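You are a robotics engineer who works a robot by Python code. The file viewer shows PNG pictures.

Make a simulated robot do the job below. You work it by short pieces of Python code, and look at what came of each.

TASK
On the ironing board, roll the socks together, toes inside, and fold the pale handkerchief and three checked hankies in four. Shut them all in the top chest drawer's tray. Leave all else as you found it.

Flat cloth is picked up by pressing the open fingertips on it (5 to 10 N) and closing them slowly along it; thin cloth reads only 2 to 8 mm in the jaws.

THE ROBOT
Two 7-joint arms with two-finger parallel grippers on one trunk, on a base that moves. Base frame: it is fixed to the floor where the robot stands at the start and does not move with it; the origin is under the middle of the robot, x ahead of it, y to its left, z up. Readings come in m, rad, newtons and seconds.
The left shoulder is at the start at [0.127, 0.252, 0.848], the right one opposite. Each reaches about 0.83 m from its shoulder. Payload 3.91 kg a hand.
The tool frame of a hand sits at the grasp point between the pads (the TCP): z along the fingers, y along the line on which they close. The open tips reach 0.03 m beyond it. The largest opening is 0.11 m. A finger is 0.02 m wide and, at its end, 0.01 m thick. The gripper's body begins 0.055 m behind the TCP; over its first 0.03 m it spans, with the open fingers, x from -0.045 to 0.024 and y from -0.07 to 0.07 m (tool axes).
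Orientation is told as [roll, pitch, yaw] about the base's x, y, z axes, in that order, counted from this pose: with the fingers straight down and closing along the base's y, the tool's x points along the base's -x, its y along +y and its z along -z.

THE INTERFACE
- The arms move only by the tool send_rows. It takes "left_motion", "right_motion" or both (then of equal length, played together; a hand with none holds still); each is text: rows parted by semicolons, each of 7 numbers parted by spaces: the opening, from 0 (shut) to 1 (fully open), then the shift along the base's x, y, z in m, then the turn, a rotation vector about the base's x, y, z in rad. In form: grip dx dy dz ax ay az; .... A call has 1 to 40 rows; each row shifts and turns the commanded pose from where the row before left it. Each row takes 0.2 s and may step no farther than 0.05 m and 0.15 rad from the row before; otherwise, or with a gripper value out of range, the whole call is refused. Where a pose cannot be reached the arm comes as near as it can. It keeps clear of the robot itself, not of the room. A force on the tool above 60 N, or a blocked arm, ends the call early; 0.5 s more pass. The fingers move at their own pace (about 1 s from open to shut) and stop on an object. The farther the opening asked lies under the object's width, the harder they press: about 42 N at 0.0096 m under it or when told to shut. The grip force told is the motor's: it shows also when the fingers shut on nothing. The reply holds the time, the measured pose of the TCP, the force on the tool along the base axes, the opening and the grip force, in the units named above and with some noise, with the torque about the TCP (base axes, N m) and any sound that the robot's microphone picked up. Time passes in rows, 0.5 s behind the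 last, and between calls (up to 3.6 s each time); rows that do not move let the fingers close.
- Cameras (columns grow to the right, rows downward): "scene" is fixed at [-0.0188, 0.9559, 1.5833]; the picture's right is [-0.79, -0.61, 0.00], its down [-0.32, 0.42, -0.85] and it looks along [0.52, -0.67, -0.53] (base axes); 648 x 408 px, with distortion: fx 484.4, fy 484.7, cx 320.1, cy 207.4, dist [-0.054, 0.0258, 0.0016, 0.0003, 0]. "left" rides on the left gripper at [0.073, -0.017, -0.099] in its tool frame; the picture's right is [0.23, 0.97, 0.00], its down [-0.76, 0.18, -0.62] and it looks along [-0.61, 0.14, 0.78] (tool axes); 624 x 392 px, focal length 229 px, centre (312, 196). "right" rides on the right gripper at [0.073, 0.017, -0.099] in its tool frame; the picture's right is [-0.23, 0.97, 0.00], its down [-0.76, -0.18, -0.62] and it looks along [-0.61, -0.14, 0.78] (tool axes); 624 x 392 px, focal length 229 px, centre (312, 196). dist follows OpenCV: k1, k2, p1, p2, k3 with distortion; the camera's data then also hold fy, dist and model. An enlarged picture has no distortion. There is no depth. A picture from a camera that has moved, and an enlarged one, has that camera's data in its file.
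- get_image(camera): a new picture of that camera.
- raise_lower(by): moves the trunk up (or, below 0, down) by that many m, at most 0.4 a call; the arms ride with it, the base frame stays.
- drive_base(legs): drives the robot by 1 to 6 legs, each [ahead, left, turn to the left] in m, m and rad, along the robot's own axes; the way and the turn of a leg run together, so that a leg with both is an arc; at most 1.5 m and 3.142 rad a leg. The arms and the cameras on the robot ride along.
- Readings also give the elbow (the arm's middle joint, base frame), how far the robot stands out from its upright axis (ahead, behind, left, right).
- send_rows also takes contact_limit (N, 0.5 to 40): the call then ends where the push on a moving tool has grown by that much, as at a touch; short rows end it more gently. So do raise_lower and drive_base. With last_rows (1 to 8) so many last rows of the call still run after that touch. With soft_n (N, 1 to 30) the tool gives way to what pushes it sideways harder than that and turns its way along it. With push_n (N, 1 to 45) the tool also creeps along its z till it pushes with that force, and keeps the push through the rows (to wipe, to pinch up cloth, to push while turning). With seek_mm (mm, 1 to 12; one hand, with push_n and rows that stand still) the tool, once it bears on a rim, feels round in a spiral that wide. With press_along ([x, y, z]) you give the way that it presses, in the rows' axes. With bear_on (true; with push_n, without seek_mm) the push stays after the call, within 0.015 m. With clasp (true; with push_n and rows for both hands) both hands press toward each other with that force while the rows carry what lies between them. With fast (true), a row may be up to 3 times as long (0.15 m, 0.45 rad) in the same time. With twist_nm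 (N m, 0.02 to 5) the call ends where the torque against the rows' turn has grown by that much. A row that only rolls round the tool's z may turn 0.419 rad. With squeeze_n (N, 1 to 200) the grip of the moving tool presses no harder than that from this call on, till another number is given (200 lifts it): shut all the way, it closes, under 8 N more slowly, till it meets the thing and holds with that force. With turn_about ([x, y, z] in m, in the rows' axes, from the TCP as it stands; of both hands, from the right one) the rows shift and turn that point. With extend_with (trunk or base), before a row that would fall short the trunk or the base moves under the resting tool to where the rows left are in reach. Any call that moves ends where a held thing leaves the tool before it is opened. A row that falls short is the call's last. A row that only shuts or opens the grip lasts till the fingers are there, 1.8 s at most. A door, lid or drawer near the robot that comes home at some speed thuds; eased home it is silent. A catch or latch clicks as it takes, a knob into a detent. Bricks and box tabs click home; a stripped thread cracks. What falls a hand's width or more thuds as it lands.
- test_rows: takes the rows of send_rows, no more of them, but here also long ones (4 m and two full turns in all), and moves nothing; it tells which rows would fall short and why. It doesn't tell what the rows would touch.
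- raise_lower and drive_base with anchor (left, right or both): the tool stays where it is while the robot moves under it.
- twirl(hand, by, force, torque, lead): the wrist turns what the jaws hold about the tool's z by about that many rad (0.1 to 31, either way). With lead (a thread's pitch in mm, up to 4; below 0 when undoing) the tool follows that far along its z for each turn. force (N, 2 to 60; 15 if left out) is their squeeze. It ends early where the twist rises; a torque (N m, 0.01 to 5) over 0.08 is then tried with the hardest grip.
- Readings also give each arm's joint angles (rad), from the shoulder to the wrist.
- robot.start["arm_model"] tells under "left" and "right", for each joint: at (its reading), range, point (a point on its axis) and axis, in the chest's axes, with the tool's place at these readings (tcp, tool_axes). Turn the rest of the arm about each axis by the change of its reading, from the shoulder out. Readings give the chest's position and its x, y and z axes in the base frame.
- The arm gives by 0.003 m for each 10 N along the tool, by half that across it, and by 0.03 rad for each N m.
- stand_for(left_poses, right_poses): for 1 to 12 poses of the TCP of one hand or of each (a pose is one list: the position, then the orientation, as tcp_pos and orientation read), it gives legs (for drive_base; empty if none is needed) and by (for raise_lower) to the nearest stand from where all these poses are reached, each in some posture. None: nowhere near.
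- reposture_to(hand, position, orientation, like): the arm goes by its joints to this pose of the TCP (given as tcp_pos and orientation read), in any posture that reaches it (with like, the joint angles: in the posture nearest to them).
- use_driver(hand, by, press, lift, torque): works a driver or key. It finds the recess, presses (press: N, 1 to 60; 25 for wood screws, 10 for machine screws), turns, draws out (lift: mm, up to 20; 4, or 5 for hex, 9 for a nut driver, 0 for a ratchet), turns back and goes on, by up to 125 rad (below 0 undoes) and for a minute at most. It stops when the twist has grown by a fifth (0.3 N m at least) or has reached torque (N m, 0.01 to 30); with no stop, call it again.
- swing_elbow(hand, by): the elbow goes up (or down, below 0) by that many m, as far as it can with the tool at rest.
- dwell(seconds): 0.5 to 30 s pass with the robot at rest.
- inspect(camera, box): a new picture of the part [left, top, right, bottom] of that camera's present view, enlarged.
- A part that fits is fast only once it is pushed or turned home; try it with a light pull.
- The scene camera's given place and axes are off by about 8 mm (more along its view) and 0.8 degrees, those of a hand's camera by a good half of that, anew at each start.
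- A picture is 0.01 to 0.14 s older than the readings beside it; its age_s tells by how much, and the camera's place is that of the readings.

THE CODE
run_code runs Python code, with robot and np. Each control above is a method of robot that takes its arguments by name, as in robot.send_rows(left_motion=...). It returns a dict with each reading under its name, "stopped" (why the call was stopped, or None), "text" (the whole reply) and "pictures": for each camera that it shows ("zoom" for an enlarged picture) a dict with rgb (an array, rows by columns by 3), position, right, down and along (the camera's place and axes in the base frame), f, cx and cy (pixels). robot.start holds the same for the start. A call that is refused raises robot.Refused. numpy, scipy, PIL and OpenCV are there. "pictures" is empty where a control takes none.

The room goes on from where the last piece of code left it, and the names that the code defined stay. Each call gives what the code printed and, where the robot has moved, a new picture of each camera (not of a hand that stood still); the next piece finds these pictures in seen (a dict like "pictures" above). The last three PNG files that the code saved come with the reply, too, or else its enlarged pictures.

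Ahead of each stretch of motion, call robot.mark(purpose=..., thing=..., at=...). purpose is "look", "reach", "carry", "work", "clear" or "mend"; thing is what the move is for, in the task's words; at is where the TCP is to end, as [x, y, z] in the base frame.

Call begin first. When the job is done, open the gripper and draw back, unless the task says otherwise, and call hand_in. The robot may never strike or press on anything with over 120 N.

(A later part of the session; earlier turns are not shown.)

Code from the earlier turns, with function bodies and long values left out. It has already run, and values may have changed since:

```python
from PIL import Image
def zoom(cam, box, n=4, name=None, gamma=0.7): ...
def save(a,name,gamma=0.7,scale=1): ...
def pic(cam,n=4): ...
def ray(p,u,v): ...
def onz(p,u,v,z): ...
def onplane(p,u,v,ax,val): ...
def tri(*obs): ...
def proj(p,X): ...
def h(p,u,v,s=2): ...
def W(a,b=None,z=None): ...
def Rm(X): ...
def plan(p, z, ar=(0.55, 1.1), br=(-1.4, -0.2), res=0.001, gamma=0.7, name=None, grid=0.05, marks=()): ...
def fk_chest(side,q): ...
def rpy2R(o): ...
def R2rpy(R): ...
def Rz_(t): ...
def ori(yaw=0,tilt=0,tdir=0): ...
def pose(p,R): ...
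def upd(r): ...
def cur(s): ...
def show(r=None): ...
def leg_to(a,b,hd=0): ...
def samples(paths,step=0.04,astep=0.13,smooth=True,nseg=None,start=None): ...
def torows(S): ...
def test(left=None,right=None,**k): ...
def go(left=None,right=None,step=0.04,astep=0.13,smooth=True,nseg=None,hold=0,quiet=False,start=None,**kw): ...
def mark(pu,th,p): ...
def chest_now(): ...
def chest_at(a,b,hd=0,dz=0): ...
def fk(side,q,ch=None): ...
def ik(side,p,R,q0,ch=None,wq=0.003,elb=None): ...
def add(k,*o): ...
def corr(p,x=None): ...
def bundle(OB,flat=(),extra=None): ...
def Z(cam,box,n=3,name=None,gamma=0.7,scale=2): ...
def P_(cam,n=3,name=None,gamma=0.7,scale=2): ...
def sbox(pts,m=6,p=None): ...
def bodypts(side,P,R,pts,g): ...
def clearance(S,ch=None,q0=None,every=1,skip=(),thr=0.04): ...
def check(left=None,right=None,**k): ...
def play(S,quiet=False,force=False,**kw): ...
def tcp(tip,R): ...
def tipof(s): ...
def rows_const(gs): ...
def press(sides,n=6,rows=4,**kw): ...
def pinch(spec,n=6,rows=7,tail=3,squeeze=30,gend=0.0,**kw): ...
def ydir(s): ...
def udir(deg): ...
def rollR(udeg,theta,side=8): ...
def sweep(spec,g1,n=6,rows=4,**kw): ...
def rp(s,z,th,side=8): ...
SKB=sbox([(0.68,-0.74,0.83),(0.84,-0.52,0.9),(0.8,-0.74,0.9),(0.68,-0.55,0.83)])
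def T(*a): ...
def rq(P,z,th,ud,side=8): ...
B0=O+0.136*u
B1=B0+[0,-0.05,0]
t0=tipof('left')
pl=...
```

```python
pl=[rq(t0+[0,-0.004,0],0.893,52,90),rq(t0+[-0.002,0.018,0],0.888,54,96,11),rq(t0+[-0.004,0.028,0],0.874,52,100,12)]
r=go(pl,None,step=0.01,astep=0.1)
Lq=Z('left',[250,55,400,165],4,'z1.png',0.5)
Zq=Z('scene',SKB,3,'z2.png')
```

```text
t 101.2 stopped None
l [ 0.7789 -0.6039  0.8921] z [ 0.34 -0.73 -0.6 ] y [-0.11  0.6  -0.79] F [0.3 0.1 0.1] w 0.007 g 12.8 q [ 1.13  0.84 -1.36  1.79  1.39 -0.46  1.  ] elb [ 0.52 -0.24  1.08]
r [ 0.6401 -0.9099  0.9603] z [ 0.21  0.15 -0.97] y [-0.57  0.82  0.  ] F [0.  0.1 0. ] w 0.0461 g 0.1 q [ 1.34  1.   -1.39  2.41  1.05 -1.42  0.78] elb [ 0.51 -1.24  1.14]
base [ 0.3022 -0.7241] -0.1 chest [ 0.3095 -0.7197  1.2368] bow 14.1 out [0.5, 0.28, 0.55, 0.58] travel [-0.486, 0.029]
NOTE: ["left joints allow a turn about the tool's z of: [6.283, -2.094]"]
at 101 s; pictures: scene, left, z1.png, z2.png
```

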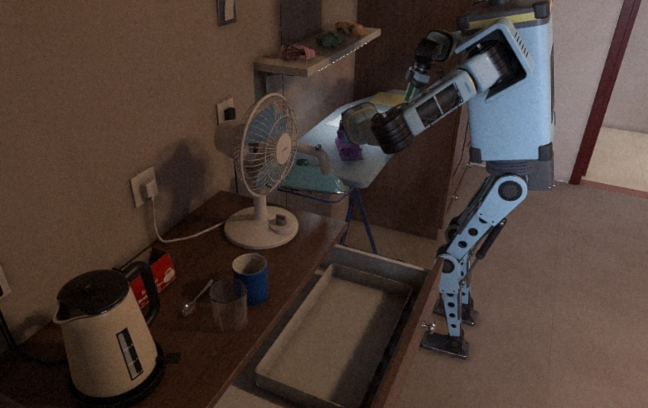

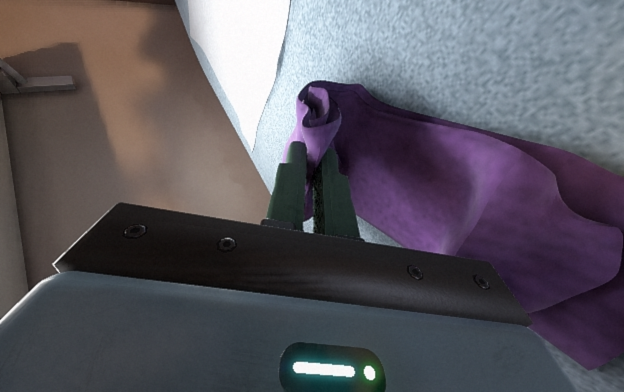

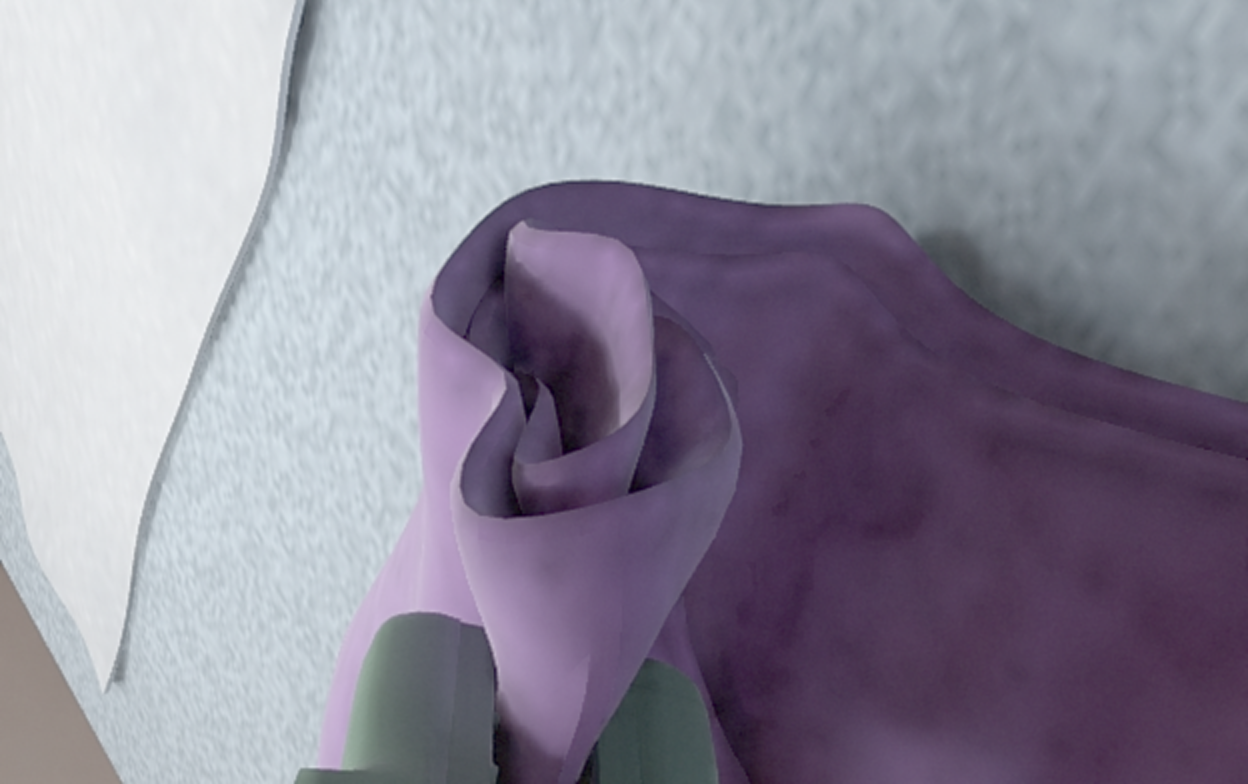

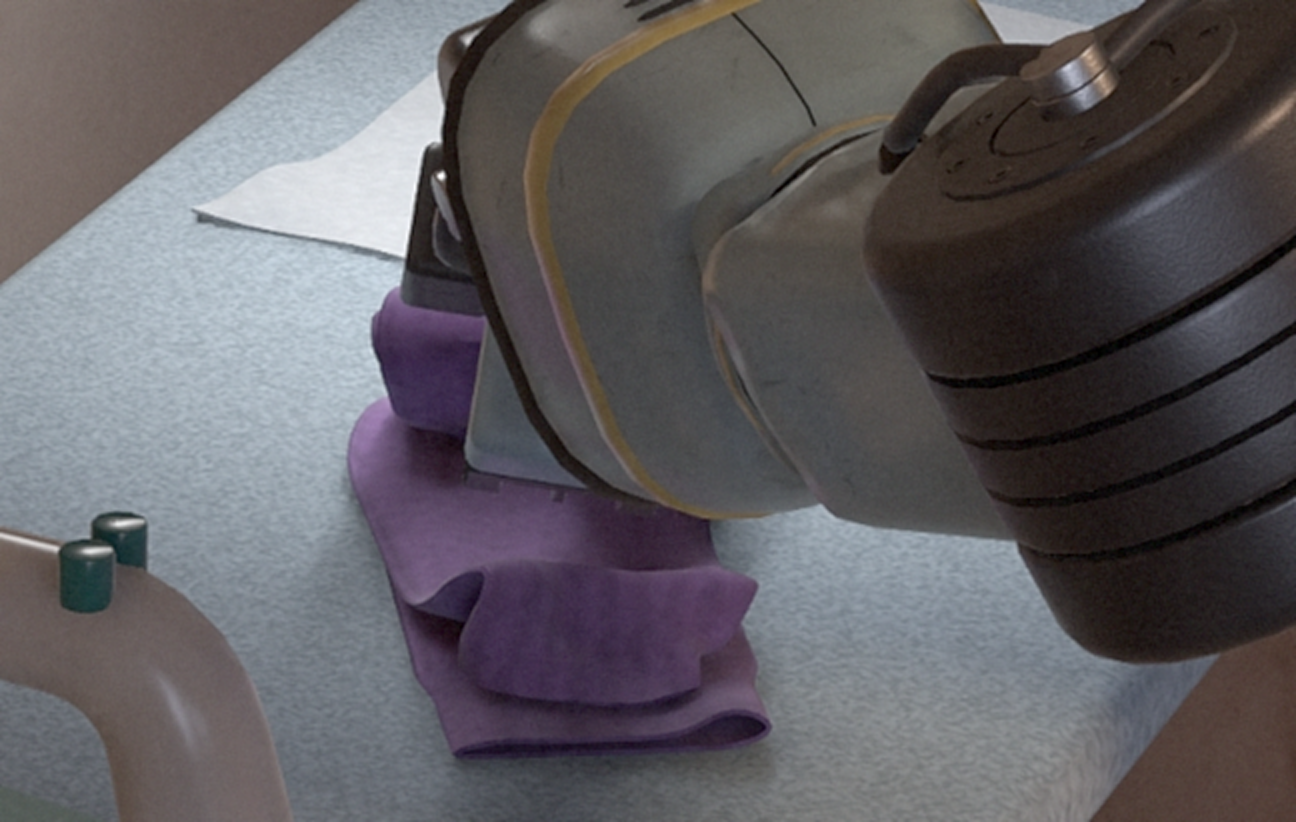

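```python
t1=tipof('left');u2=udir(102)
pl=[rq(t1+0.010*u2,0.866,50,102,12),rq(t1+0.016*u2,0.859,48,102,12)]
if check(pl+[rq(t1+0.040*u2,0.874,40,102,12)],None,step=0.006,astep=0.1):
    r=go(pl,None,step=0.005,astep=0.1,quiet=True)
    Lq0=Z('left',[250,55,400,165],3,'z3.png',0.5)
    pl=[rq(t1+0.016*u2,0.861,47,102,12)+(0.2,),rq(t1+0.040*u2,0.874,38,102,12)+(0.24,),rq(t1+0.04*u2,0.905,15,104,10)+(0.3,),rq(t1+0.01*u2,0.935,-5,108,8)+(0.45,)]
    r=go(pl,None,step=[0.01,0.008,0.02,0.03],nseg=[3,0,0,0])
Lq=Z('left',[160,20,460,230],2,'z1.png')
Zq=Z('scene',SKB,3,'z2.png')
```

```text
TEST 9 rows: every row is in reach
left ik err 0.0000 q [ 1.19  0.9  -1.37  1.88  1.18 -0.69  1.23] elb [ 0.52 -0.23  1.1 ]
right ik err 0.0000 q [ 1.34  1.   -1.39  2.41  1.05 -1.42  0.78] elb [ 0.51 -1.24  1.14]
hands (0.258, 'body', 'body', 0)
near: {('left', 'ironhandle'): (0.028, 'fore', 0), ('left', 'board'): (0.027, 'body', 4)}
t 106.1 stopped None
l [ 0.7836 -0.6199  0.9648] z [ 0.11  0.13 -0.99] y [-0.31  0.95  0.09] F [0.  0.1 0.1] w 0.0499 g 0.0 q [ 1.58  0.4  -1.5   1.66  1.21 -1.65  1.54] elb [ 0.64 -0.36  1.16]
r [ 0.6399 -0.9094  0.9603] z [ 0.21  0.15 -0.97] y [-0.57  0.82  0.  ] F [-0.1  0.  -0.2] w 0.0461 g 0.0 q [ 1.34  1.   -1.39  2.41  1.05 -1.41  0.78] elb [ 0.51 -1.24  1.14]
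base [ 0.3022 -0.724 ] -0.1 chest [ 0.3093 -0.719   1.2374] bow 14.0 out [0.52, 0.28, 0.42, 0.58] travel [-0.486, 0.029]
NOTE: ["left joints allow a turn about the tool's z of: [4.538, -1.571]"]
at 106 s; pictures: scene, left, z3.png, z1.png, z2.png
```

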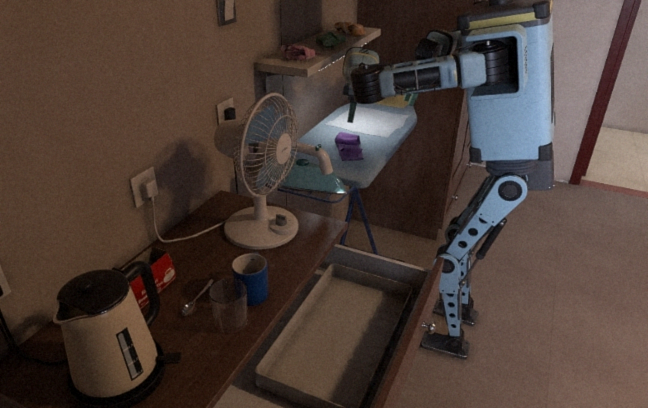

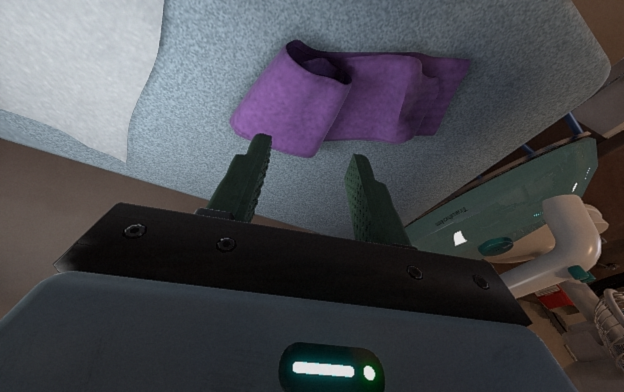

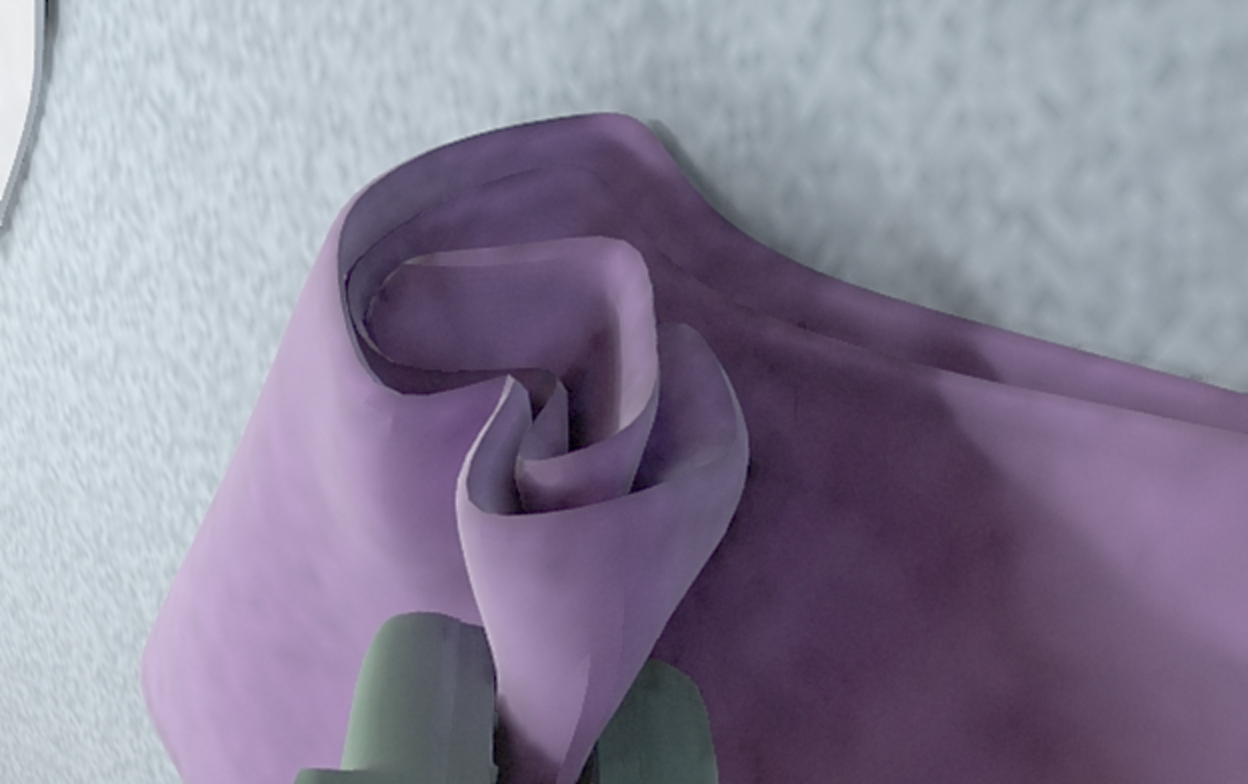

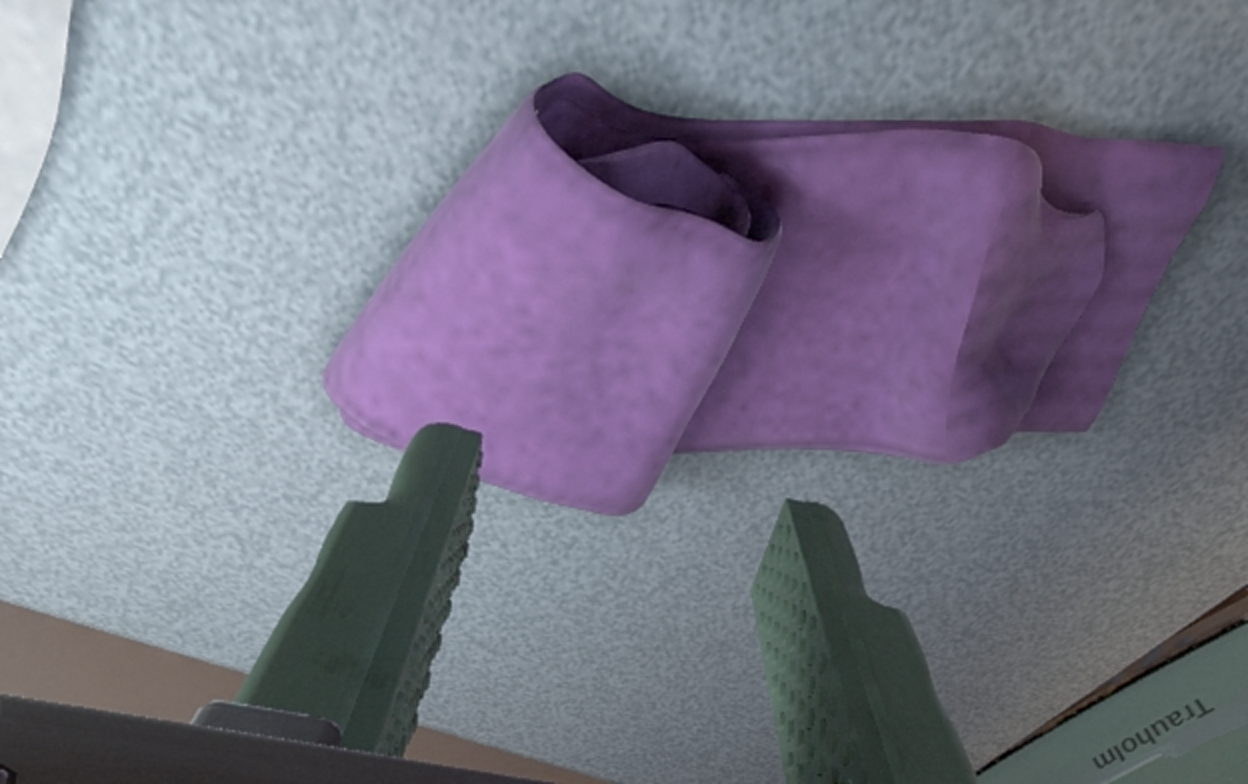

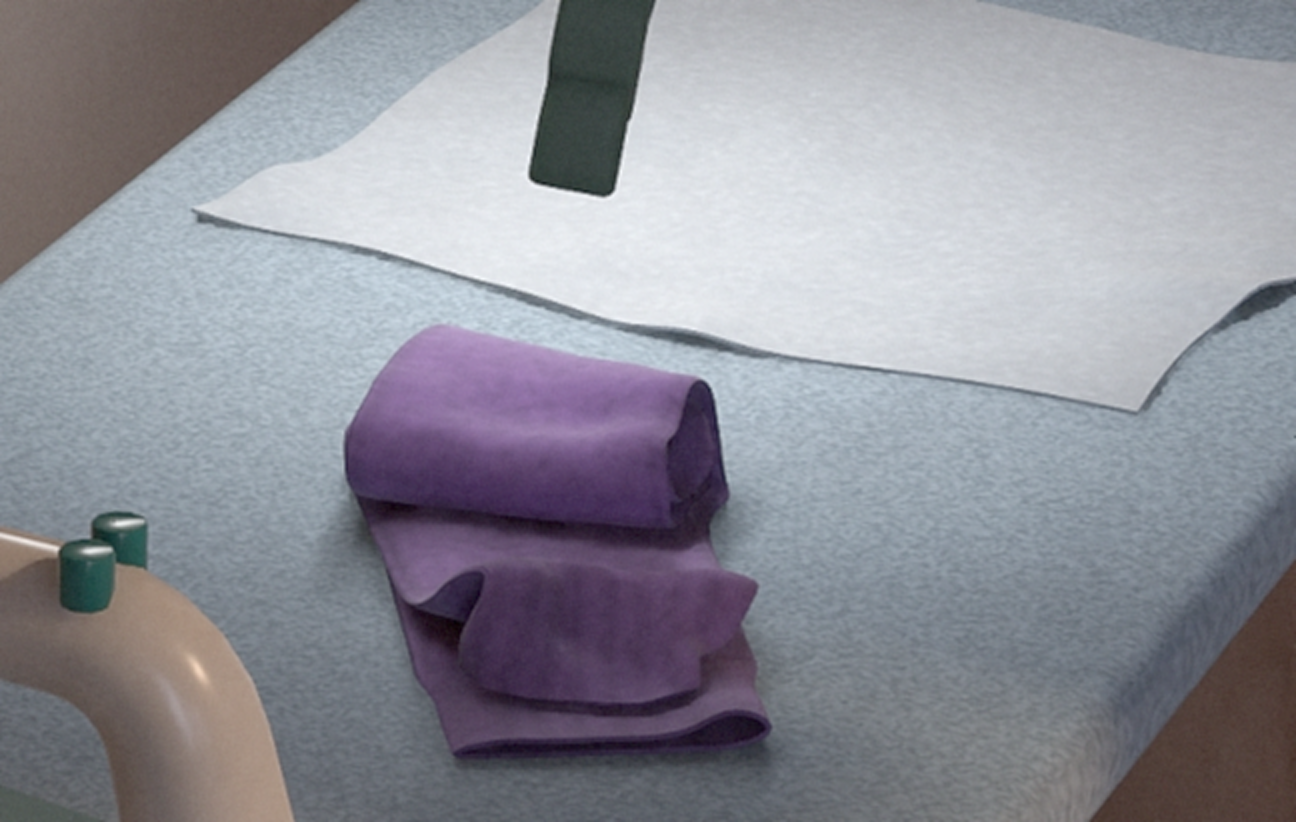

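```python
for n,(a,b) in dict(rearTopN=((535,103),(697,379)),frontTopN=((760,241),(668,440)),frontN=((779,228),(668,475)),kink=((576,73),(728,497)),cuffN=((1223,150),(770,728)),cuffF=((1088,431),(455,753)),rearF=((325,378),(440,326)),frontF=((636,512),(347,440))).items():
    X,e=T(h(Lq,*a),h(Zq,*b));print(n,X,e)
Lw=P_('left',3)
a=plan(Lw,0.840,(0.66,0.88),(-0.76,-0.34),0.0005,0.8,None,0.02);b=plan(Lw,0.860,(0.66,0.88),(-0.76,-0.34),0.0005,0.8,None,0.02)
Image.fromarray(np.vstack([a,b])).save('p1.png')
```

```text
rearTopN [ 0.759  -0.6524  0.8621] [0.0022, 0.0022]
frontTopN [ 0.7521 -0.6025  0.868 ] [0.002, 0.002]
frontN [ 0.7498 -0.5979  0.8608] [0.0018, 0.0018]
kink [ 0.7515 -0.6461  0.8354] [0.0025, 0.0025]
cuffN [ 0.6899 -0.5126  0.8415] [0.0013, 0.0013]
cuffF [ 0.7541 -0.4741  0.8389] [0.0015, 0.0015]
rearF [ 0.838  -0.6705  0.8555] [0.0007, 0.0007]
frontF [ 0.8297 -0.585   0.8606] [0.0019, 0.0019]
at 106 s; pictures: p1.png
```

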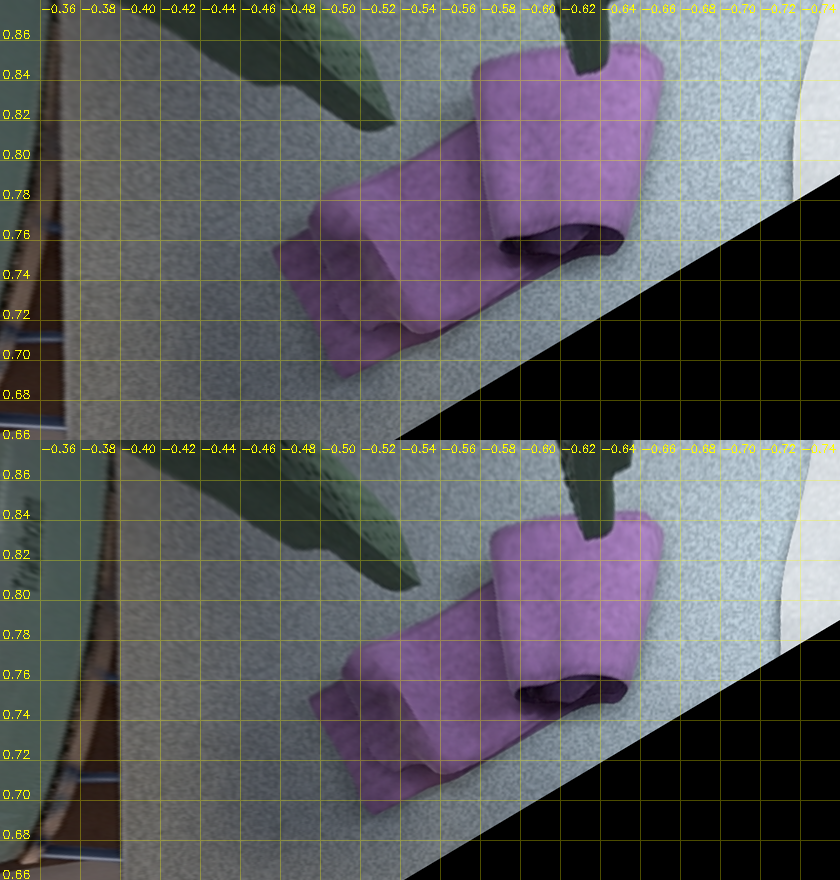

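```python
u3=udir(116);C=np.array([0.803,-0.648,0])
pl=[rq(C-0.004*u3,0.885,-5,112)+(0.08,),rq(C,0.856,-3,114)+(0.08,),rq(C+0.012*u3,0.853,0,116),rq(C+0.05*u3,0.854,0,116)]
mark('work','socks',rq(C+0.1*u3,0.854,0,116)[0])
if check(pl,None,step=[0.025,0.01,0.008,0.008]):
    r=go(pl,None,step=[0.025,0.01,0.008,0.008])
Lq=Z('left',[160,20,460,230],2,'z1.png')
Zq=Z('scene',SKB,3,'z2.png')
```

```text
TEST 13 rows: every row is in reach
left ik err 0.0000 q [ 1.43  0.46 -1.54  1.65  1.08 -1.47  1.67] elb [ 0.62 -0.34  1.12]
right ik err 0.0000 q [ 1.33  1.   -1.39  2.41  1.05 -1.41  0.78] elb [ 0.51 -1.23  1.14]
hands (0.14, 'cam', 'body', 2)
near: {('left', 'shelf'): (0.035, 'wrist', 2)}
t 110.0 stopped None
l [ 0.7768 -0.6055  0.8837] z [ 0.13  0.06 -0.99] y [-0.43  0.9  -0.  ] F [ 0.5 -0.2  0.5] w 0.0096 g 0.0 q [ 1.43  0.47 -1.54  1.66  1.07 -1.47  1.66] elb [ 0.62 -0.34  1.12]
r [ 0.6399 -0.9099  0.9602] z [ 0.21  0.15 -0.97] y [-0.57  0.82  0.  ] F [-0.4 -0.2  0.2] w 0.0461 g 0.1 q [ 1.34  1.   -1.39  2.41  1.05 -1.41  0.78] elb [ 0.51 -1.24  1.14]
base [ 0.3022 -0.7241] -0.1 chest [ 0.3094 -0.7195  1.2373] bow 14.0 out [0.51, 0.28, 0.44, 0.58] travel [-0.486, 0.029]
NOTE: ["left joints allow a turn about the tool's z of: [4.712, -2.269]"]
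at 111 s; pictures: scene, left, z1.png, z2.png
```

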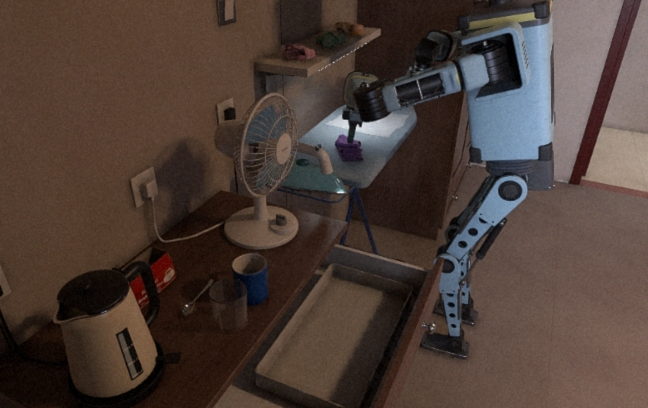

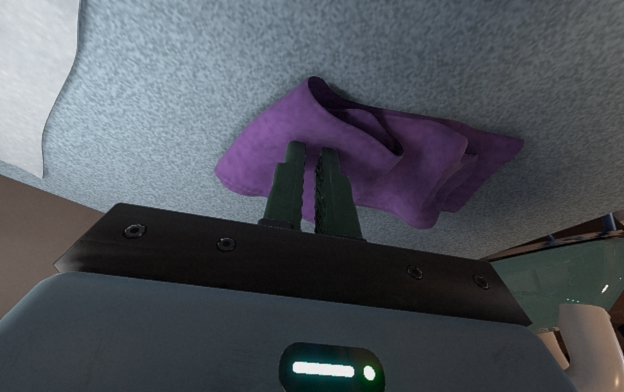

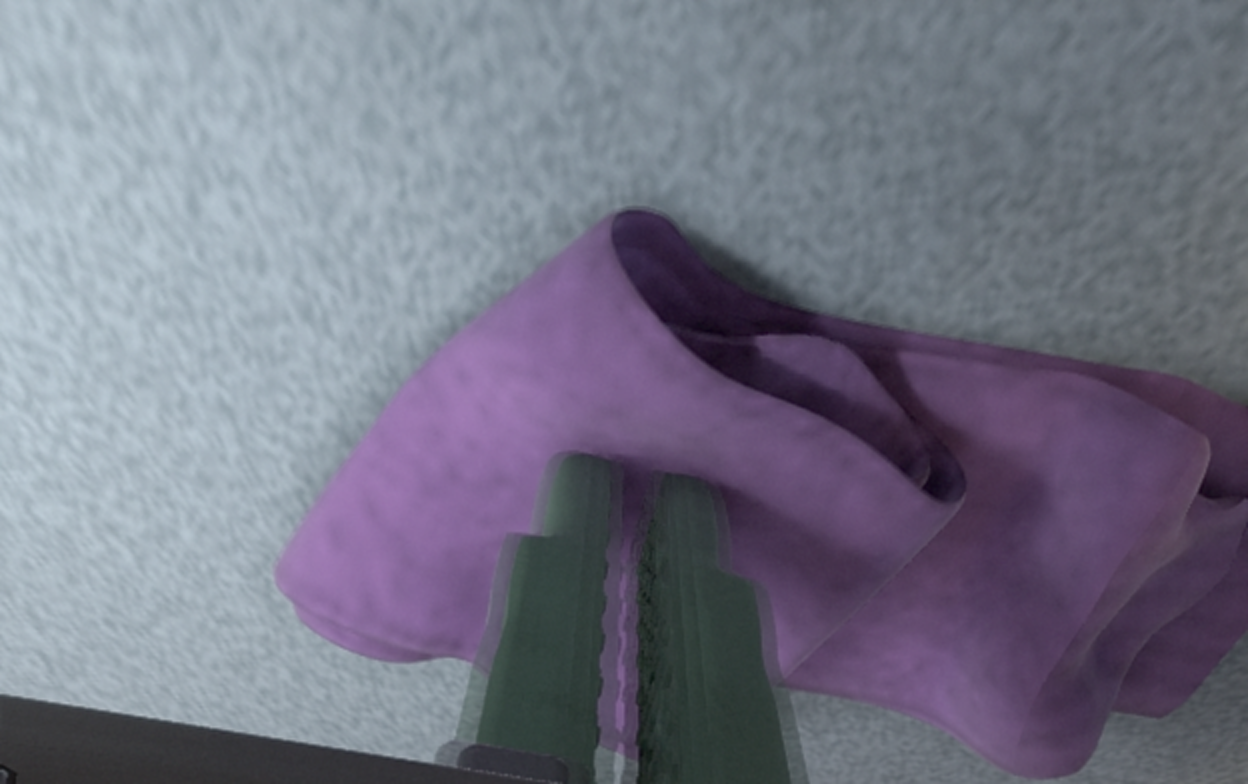

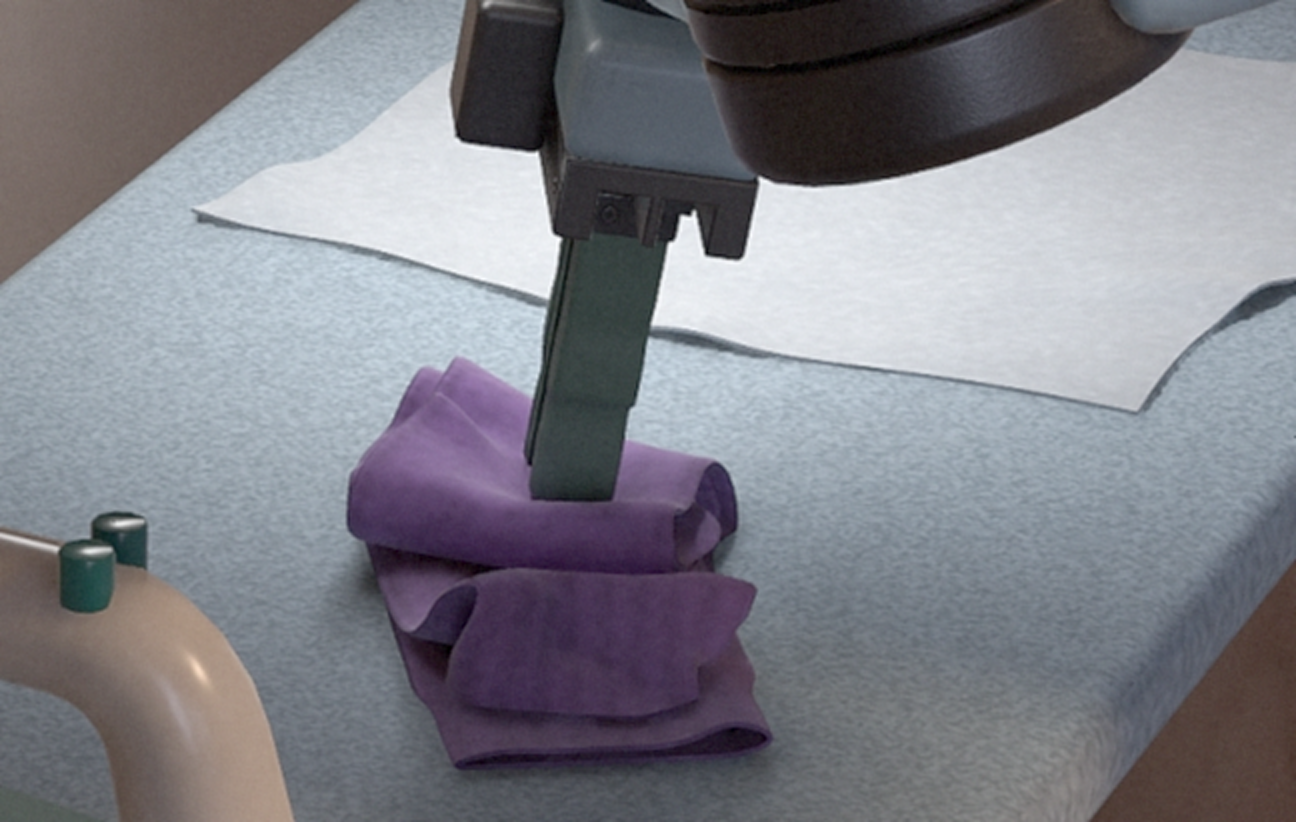

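```python
pl=[rq(C+0.105*u3,0.855,0,116),rq(C+0.115*u3,0.875,0,116),rq(C+0.09*u3,0.905,0,116),rq(C+0.06*u3+[0.008,0.004,0],0.905,0,116)]
r=go(pl,None,step=[0.008,0.01,0.02,0.02])
Lq=Z('left',[160,20,460,230],2,'z1.png')
SKB=sbox([(0.66,-0.70,0.83),(0.86,-0.48,0.9),(0.84,-0.70,0.9),(0.66,-0.44,0.83)])
Zq=Z('scene',SKB,3,'z2.png')
```

```text
t 113.9 stopped None
l [ 0.7818 -0.5916  0.935 ] z [ 0.12  0.06 -0.99] y [-0.44  0.9  -0.  ] F [0. 0. 0.] w 0.009 g 0.0 q [ 1.52  0.52 -1.5   1.72  1.17 -1.54  1.65] elb [ 0.62 -0.33  1.14]
r [ 0.64   -0.9096  0.9604] z [ 0.21  0.15 -0.97] y [-0.57  0.82  0.  ] F [-0.4  0.1  0.1] w 0.0461 g 0.1 q [ 1.34  1.   -1.39  2.41  1.05 -1.42  0.78] elb [ 0.51 -1.24  1.14]
base [ 0.3022 -0.7241] -0.1 chest [ 0.3094 -0.7192  1.2371] bow 14.1 out [0.52, 0.28, 0.45, 0.58] travel [-0.486, 0.029]
NOTE: ["left joints allow a turn about the tool's z of: [4.712, -1.396]"]
at 114 s; pictures: scene, left, z1.png, z2.png
```

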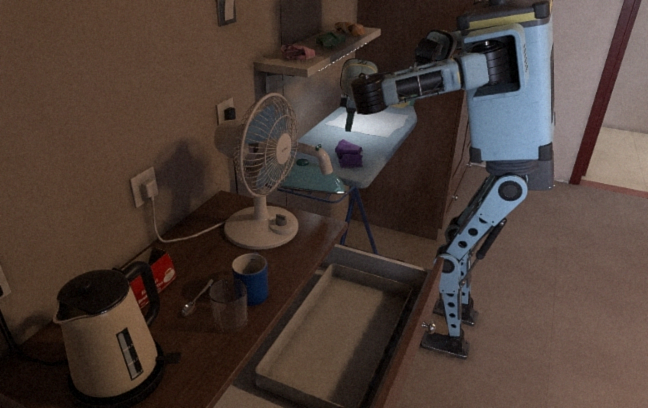

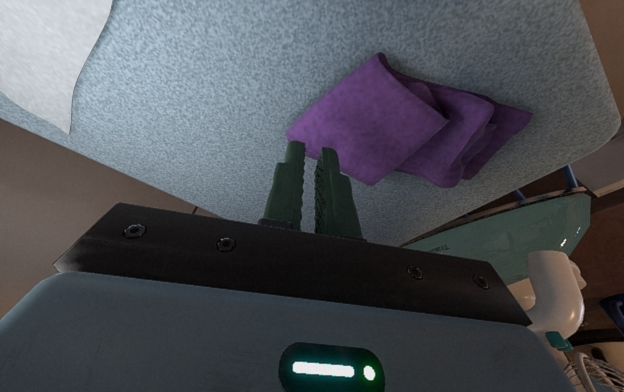

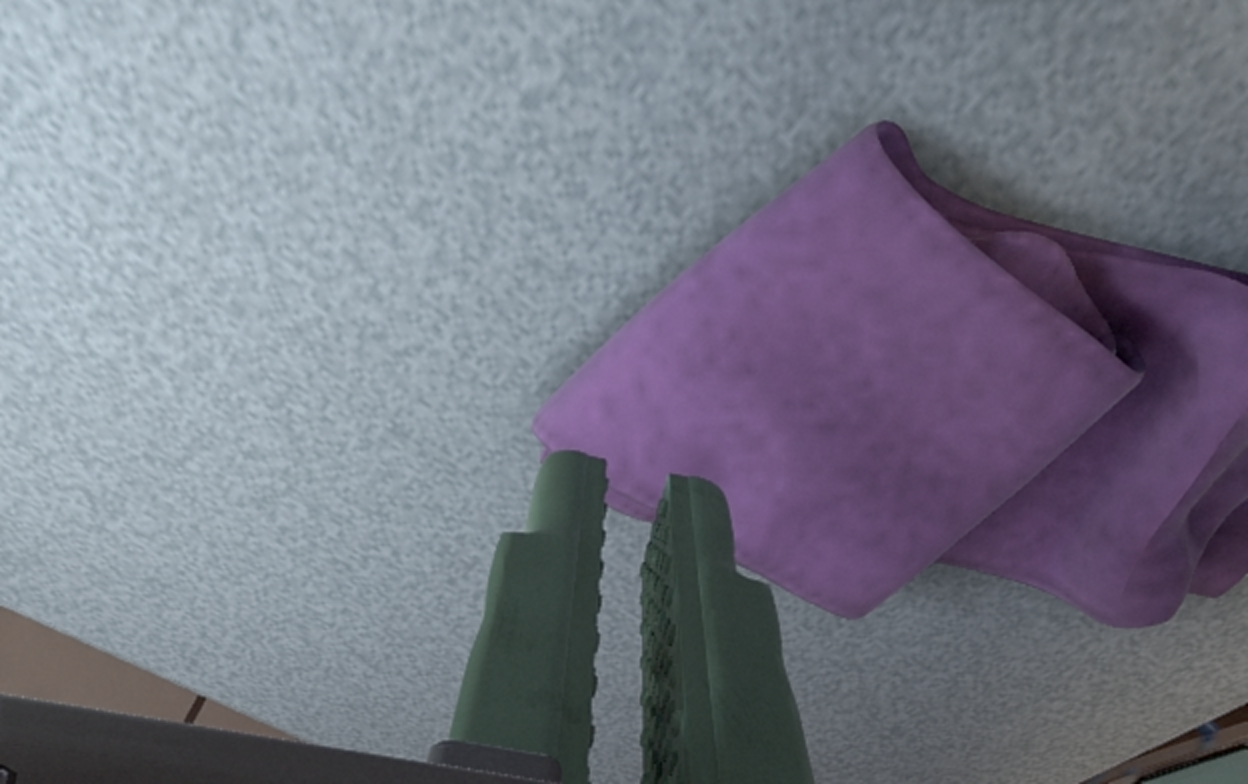

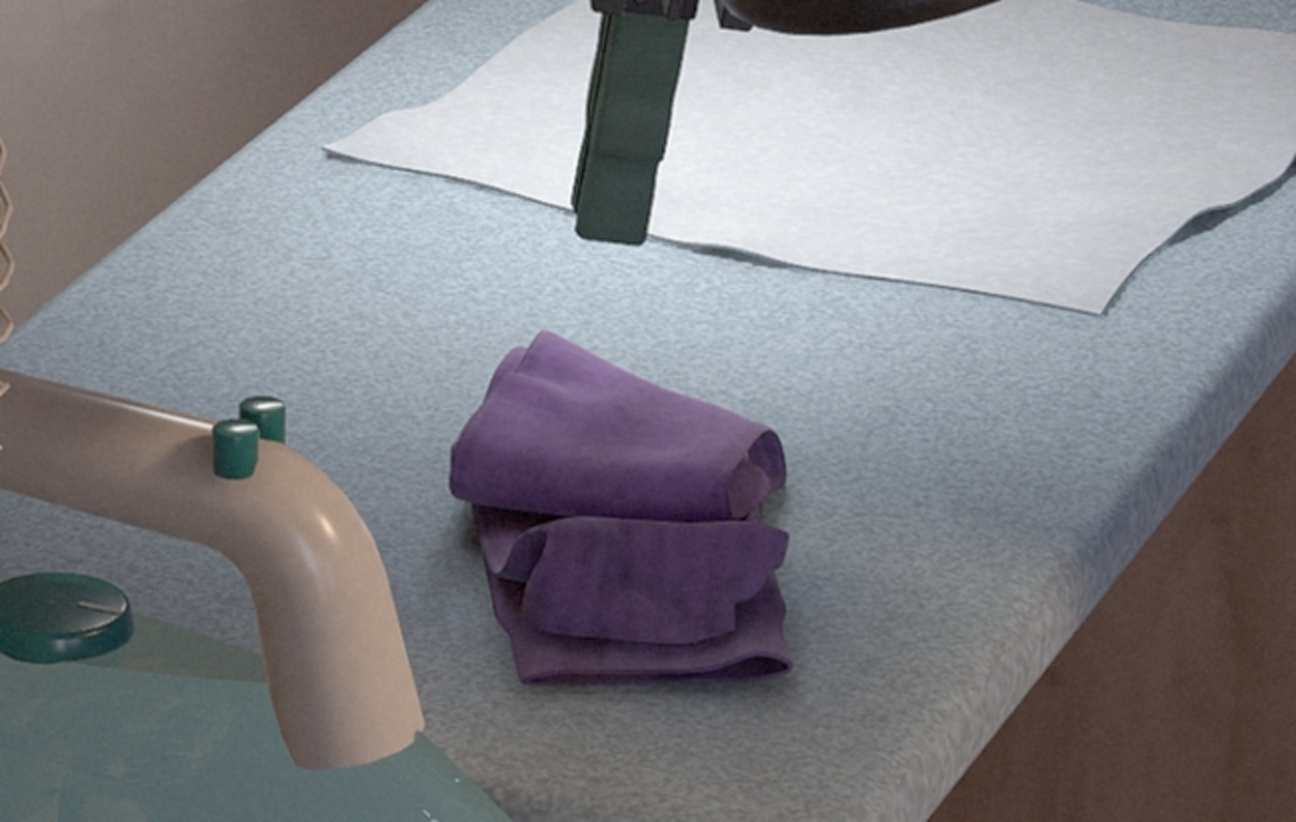

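```python
Lw=P_('left',3)
a=plan(Lw,0.840,(0.64,0.86),(-0.72,-0.34),0.0005,0.8,None,0.02);b=plan(Lw,0.858,(0.64,0.86),(-0.72,-0.34),0.0005,0.8,None,0.02)
Image.fromarray(np.vstack([a,b])).save('p1.png')
for n,(a,b) in dict(rearTopN=((878,128),(765,430)),frontN=((1142,372),(727,480)),rearF=((535,428),(543,332)),frontF=((858,615),(452,460))).items():
    X,e=T(h(Lq,*a),h(Zq,*b));print(n,X,e)
```

```text
rearTopN [ 0.7251 -0.5871  0.8484] [0.0016, 0.0016]
frontN [ 0.7154 -0.5199  0.863 ] [0.0014, 0.0014]
rearF [ 0.806  -0.6029  0.8593] [0.0012, 0.0012]
frontF [ 0.7958 -0.5077  0.859 ] [0.0019, 0.0019]
at 114 s; pictures: p1.png
```

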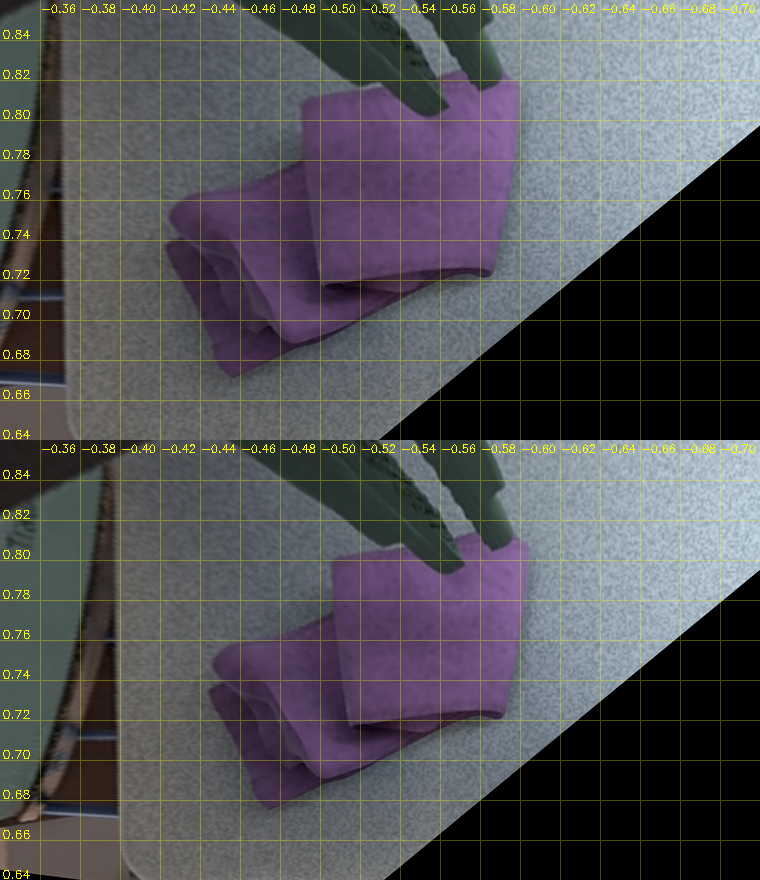

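```python
u4=udir(95);C=np.array([0.760,-0.5545,0])
pl=[rq(C,0.892,0,97)+(0.96,),rq(C,0.849,0,95)+(0.96,)]
mark('work','socks',pl[-1][0])
if check(pl,None,step=[0.02,0.012],nseg=[5,0]):
    r=go(pl,None,step=[0.02,0.012],nseg=[5,0],quiet=True)
    r=go([rq(C-0.010*u4,0.8505,0,95)+(0.68,),rq(C-0.018*u4,0.853,0,95)+(0.40,)],None,nseg=[4,4],hold=1)
Lq=Z('left',[160,20,460,230],2,'z1.png')
Zq=Z('scene',SKB,3,'z2.png')
```

```text
TEST 9 rows: every row is in reach
left ik err 0.0000 q [ 1.44  0.65 -1.59  1.81  1.08 -1.37  1.3 ] elb [ 0.59 -0.29  1.13]
right ik err 0.0000 q [ 1.34  1.   -1.39  2.41  1.05 -1.42  0.78] elb [ 0.51 -1.23  1.14]
hands (0.184, 'cam', 'body', 0)
near: {}
t 119.1 stopped None
l [ 0.7569 -0.5727  0.8833] z [ 0.14  0.01 -0.99] y [-0.09  1.   -0.  ] F [0.3 0.2 0. ] w 0.063 g 0.6 q [ 1.43  0.6  -1.57  1.79  1.08 -1.39  1.32] elb [ 0.6  -0.3   1.12]
r [ 0.64   -0.9098  0.9602] z [ 0.21  0.15 -0.97] y [-0.57  0.82  0.  ] F [-0.3 -0.2  0.1] w 0.0461 g 0.0 q [ 1.33  1.   -1.39  2.41  1.05 -1.41  0.78] elb [ 0.51 -1.24  1.14]
base [ 0.3022 -0.7241] -0.1 chest [ 0.3088 -0.7196  1.2378] bow 13.9 out [0.49, 0.28, 0.48, 0.58] travel [-0.486, 0.029]
NOTE: ["left joints allow a turn about the tool's z of: [4.538, -2.793]"]
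at 119 s; pictures: scene, left, z1.png, z2.png
```

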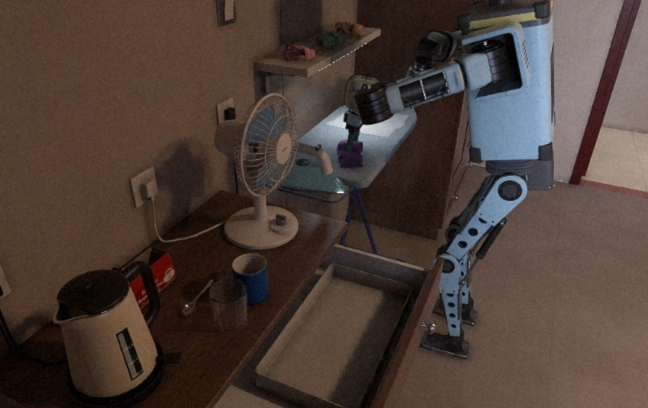

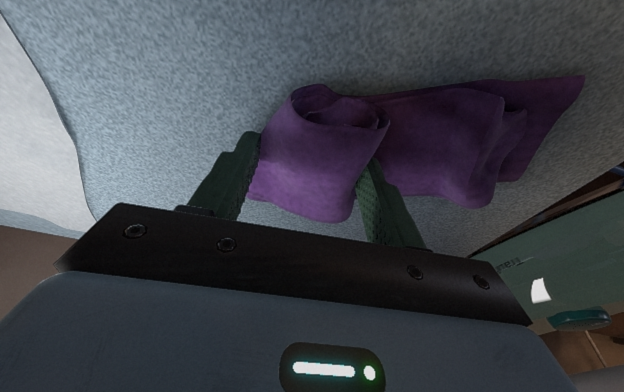

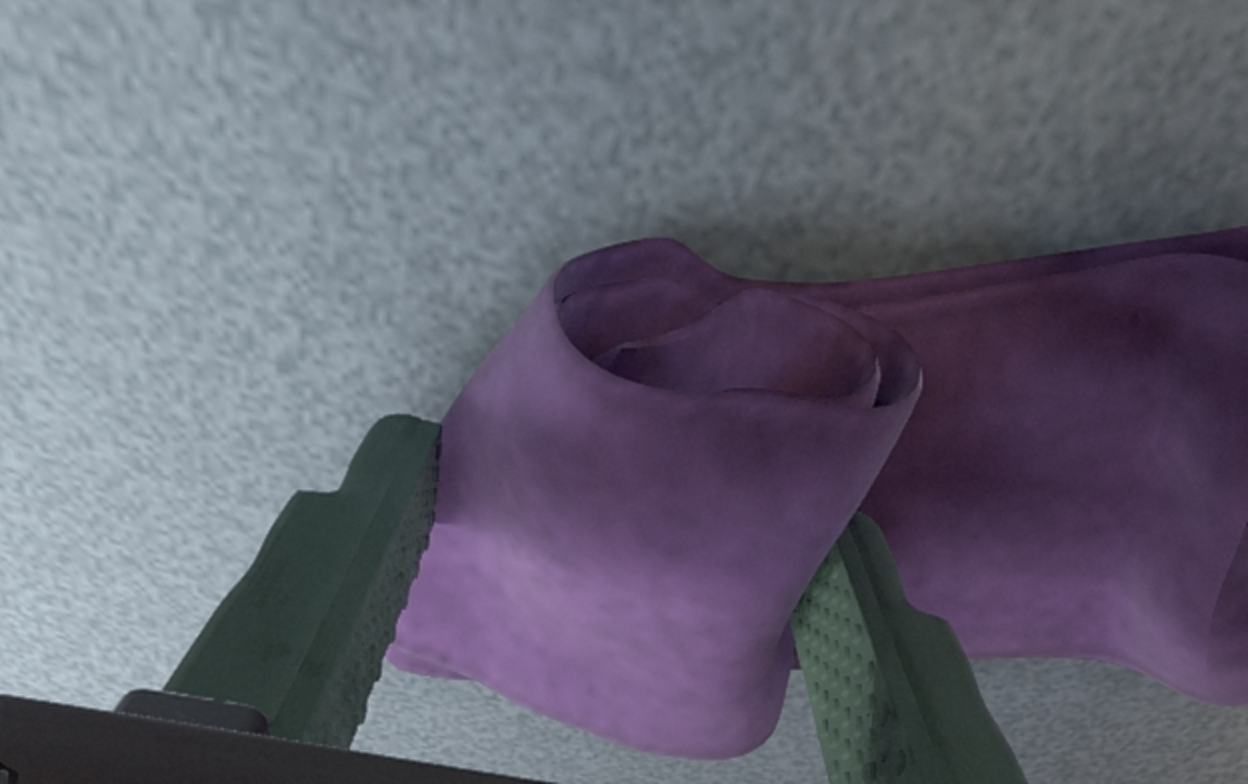

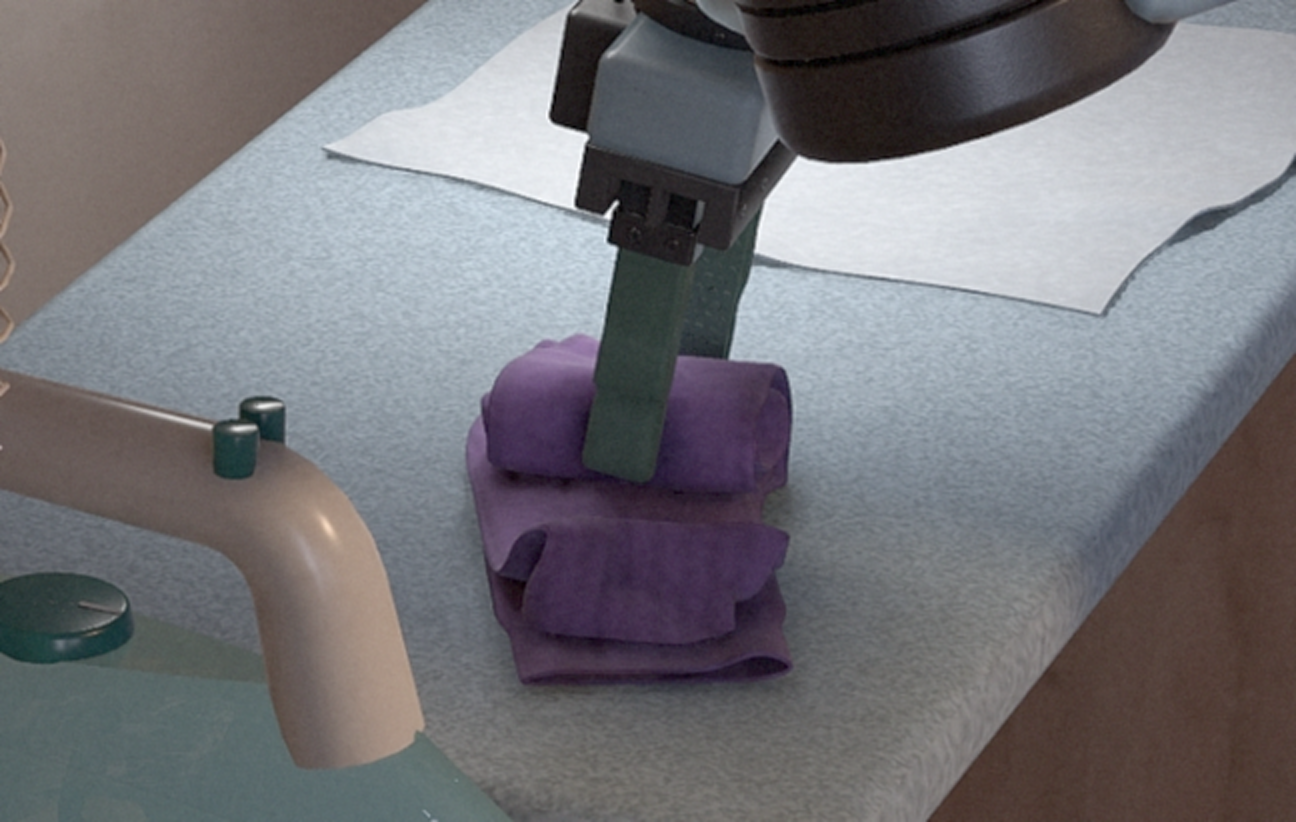

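```python
r=go([rq(C-0.024*u4,0.8495,0,95)+(0.25,),rq(C-0.028*u4,0.848,0,95)+(0.0,)],None,nseg=[4,5],hold=3,squeeze_n=16)
Lq=Z('left',[230,55,400,200],3,'z1.png',0.6)
Zq=Z('scene',SKB,3,'z2.png')
```

```text
t 123.2 stopped None
l [ 0.7584 -0.5834  0.8778] z [ 0.14  0.01 -0.99] y [-0.08  1.    0.  ] F [0.4 0.4 1.8] w 0.0122 g 14.4 q [ 1.42  0.57 -1.58  1.77  1.06 -1.39  1.32] elb [ 0.6  -0.31  1.12]
r [ 0.64   -0.9099  0.9602] z [ 0.21  0.15 -0.97] y [-0.57  0.82  0.  ] F [-0.1  0.1  0.1] w 0.0461 g 0.0 q [ 1.33  1.   -1.39  2.41  1.05 -1.41  0.78] elb [ 0.51 -1.24  1.14]
base [ 0.3022 -0.7241] -0.1 chest [ 0.3087 -0.7196  1.2379] bow 13.9 out [0.49, 0.28, 0.47, 0.58] travel [-0.486, 0.029]
NOTE: ["left joints allow a turn about the tool's z of: [4.538, -2.618]"]
at 123 s; pictures: scene, left, z1.png, z2.png
```

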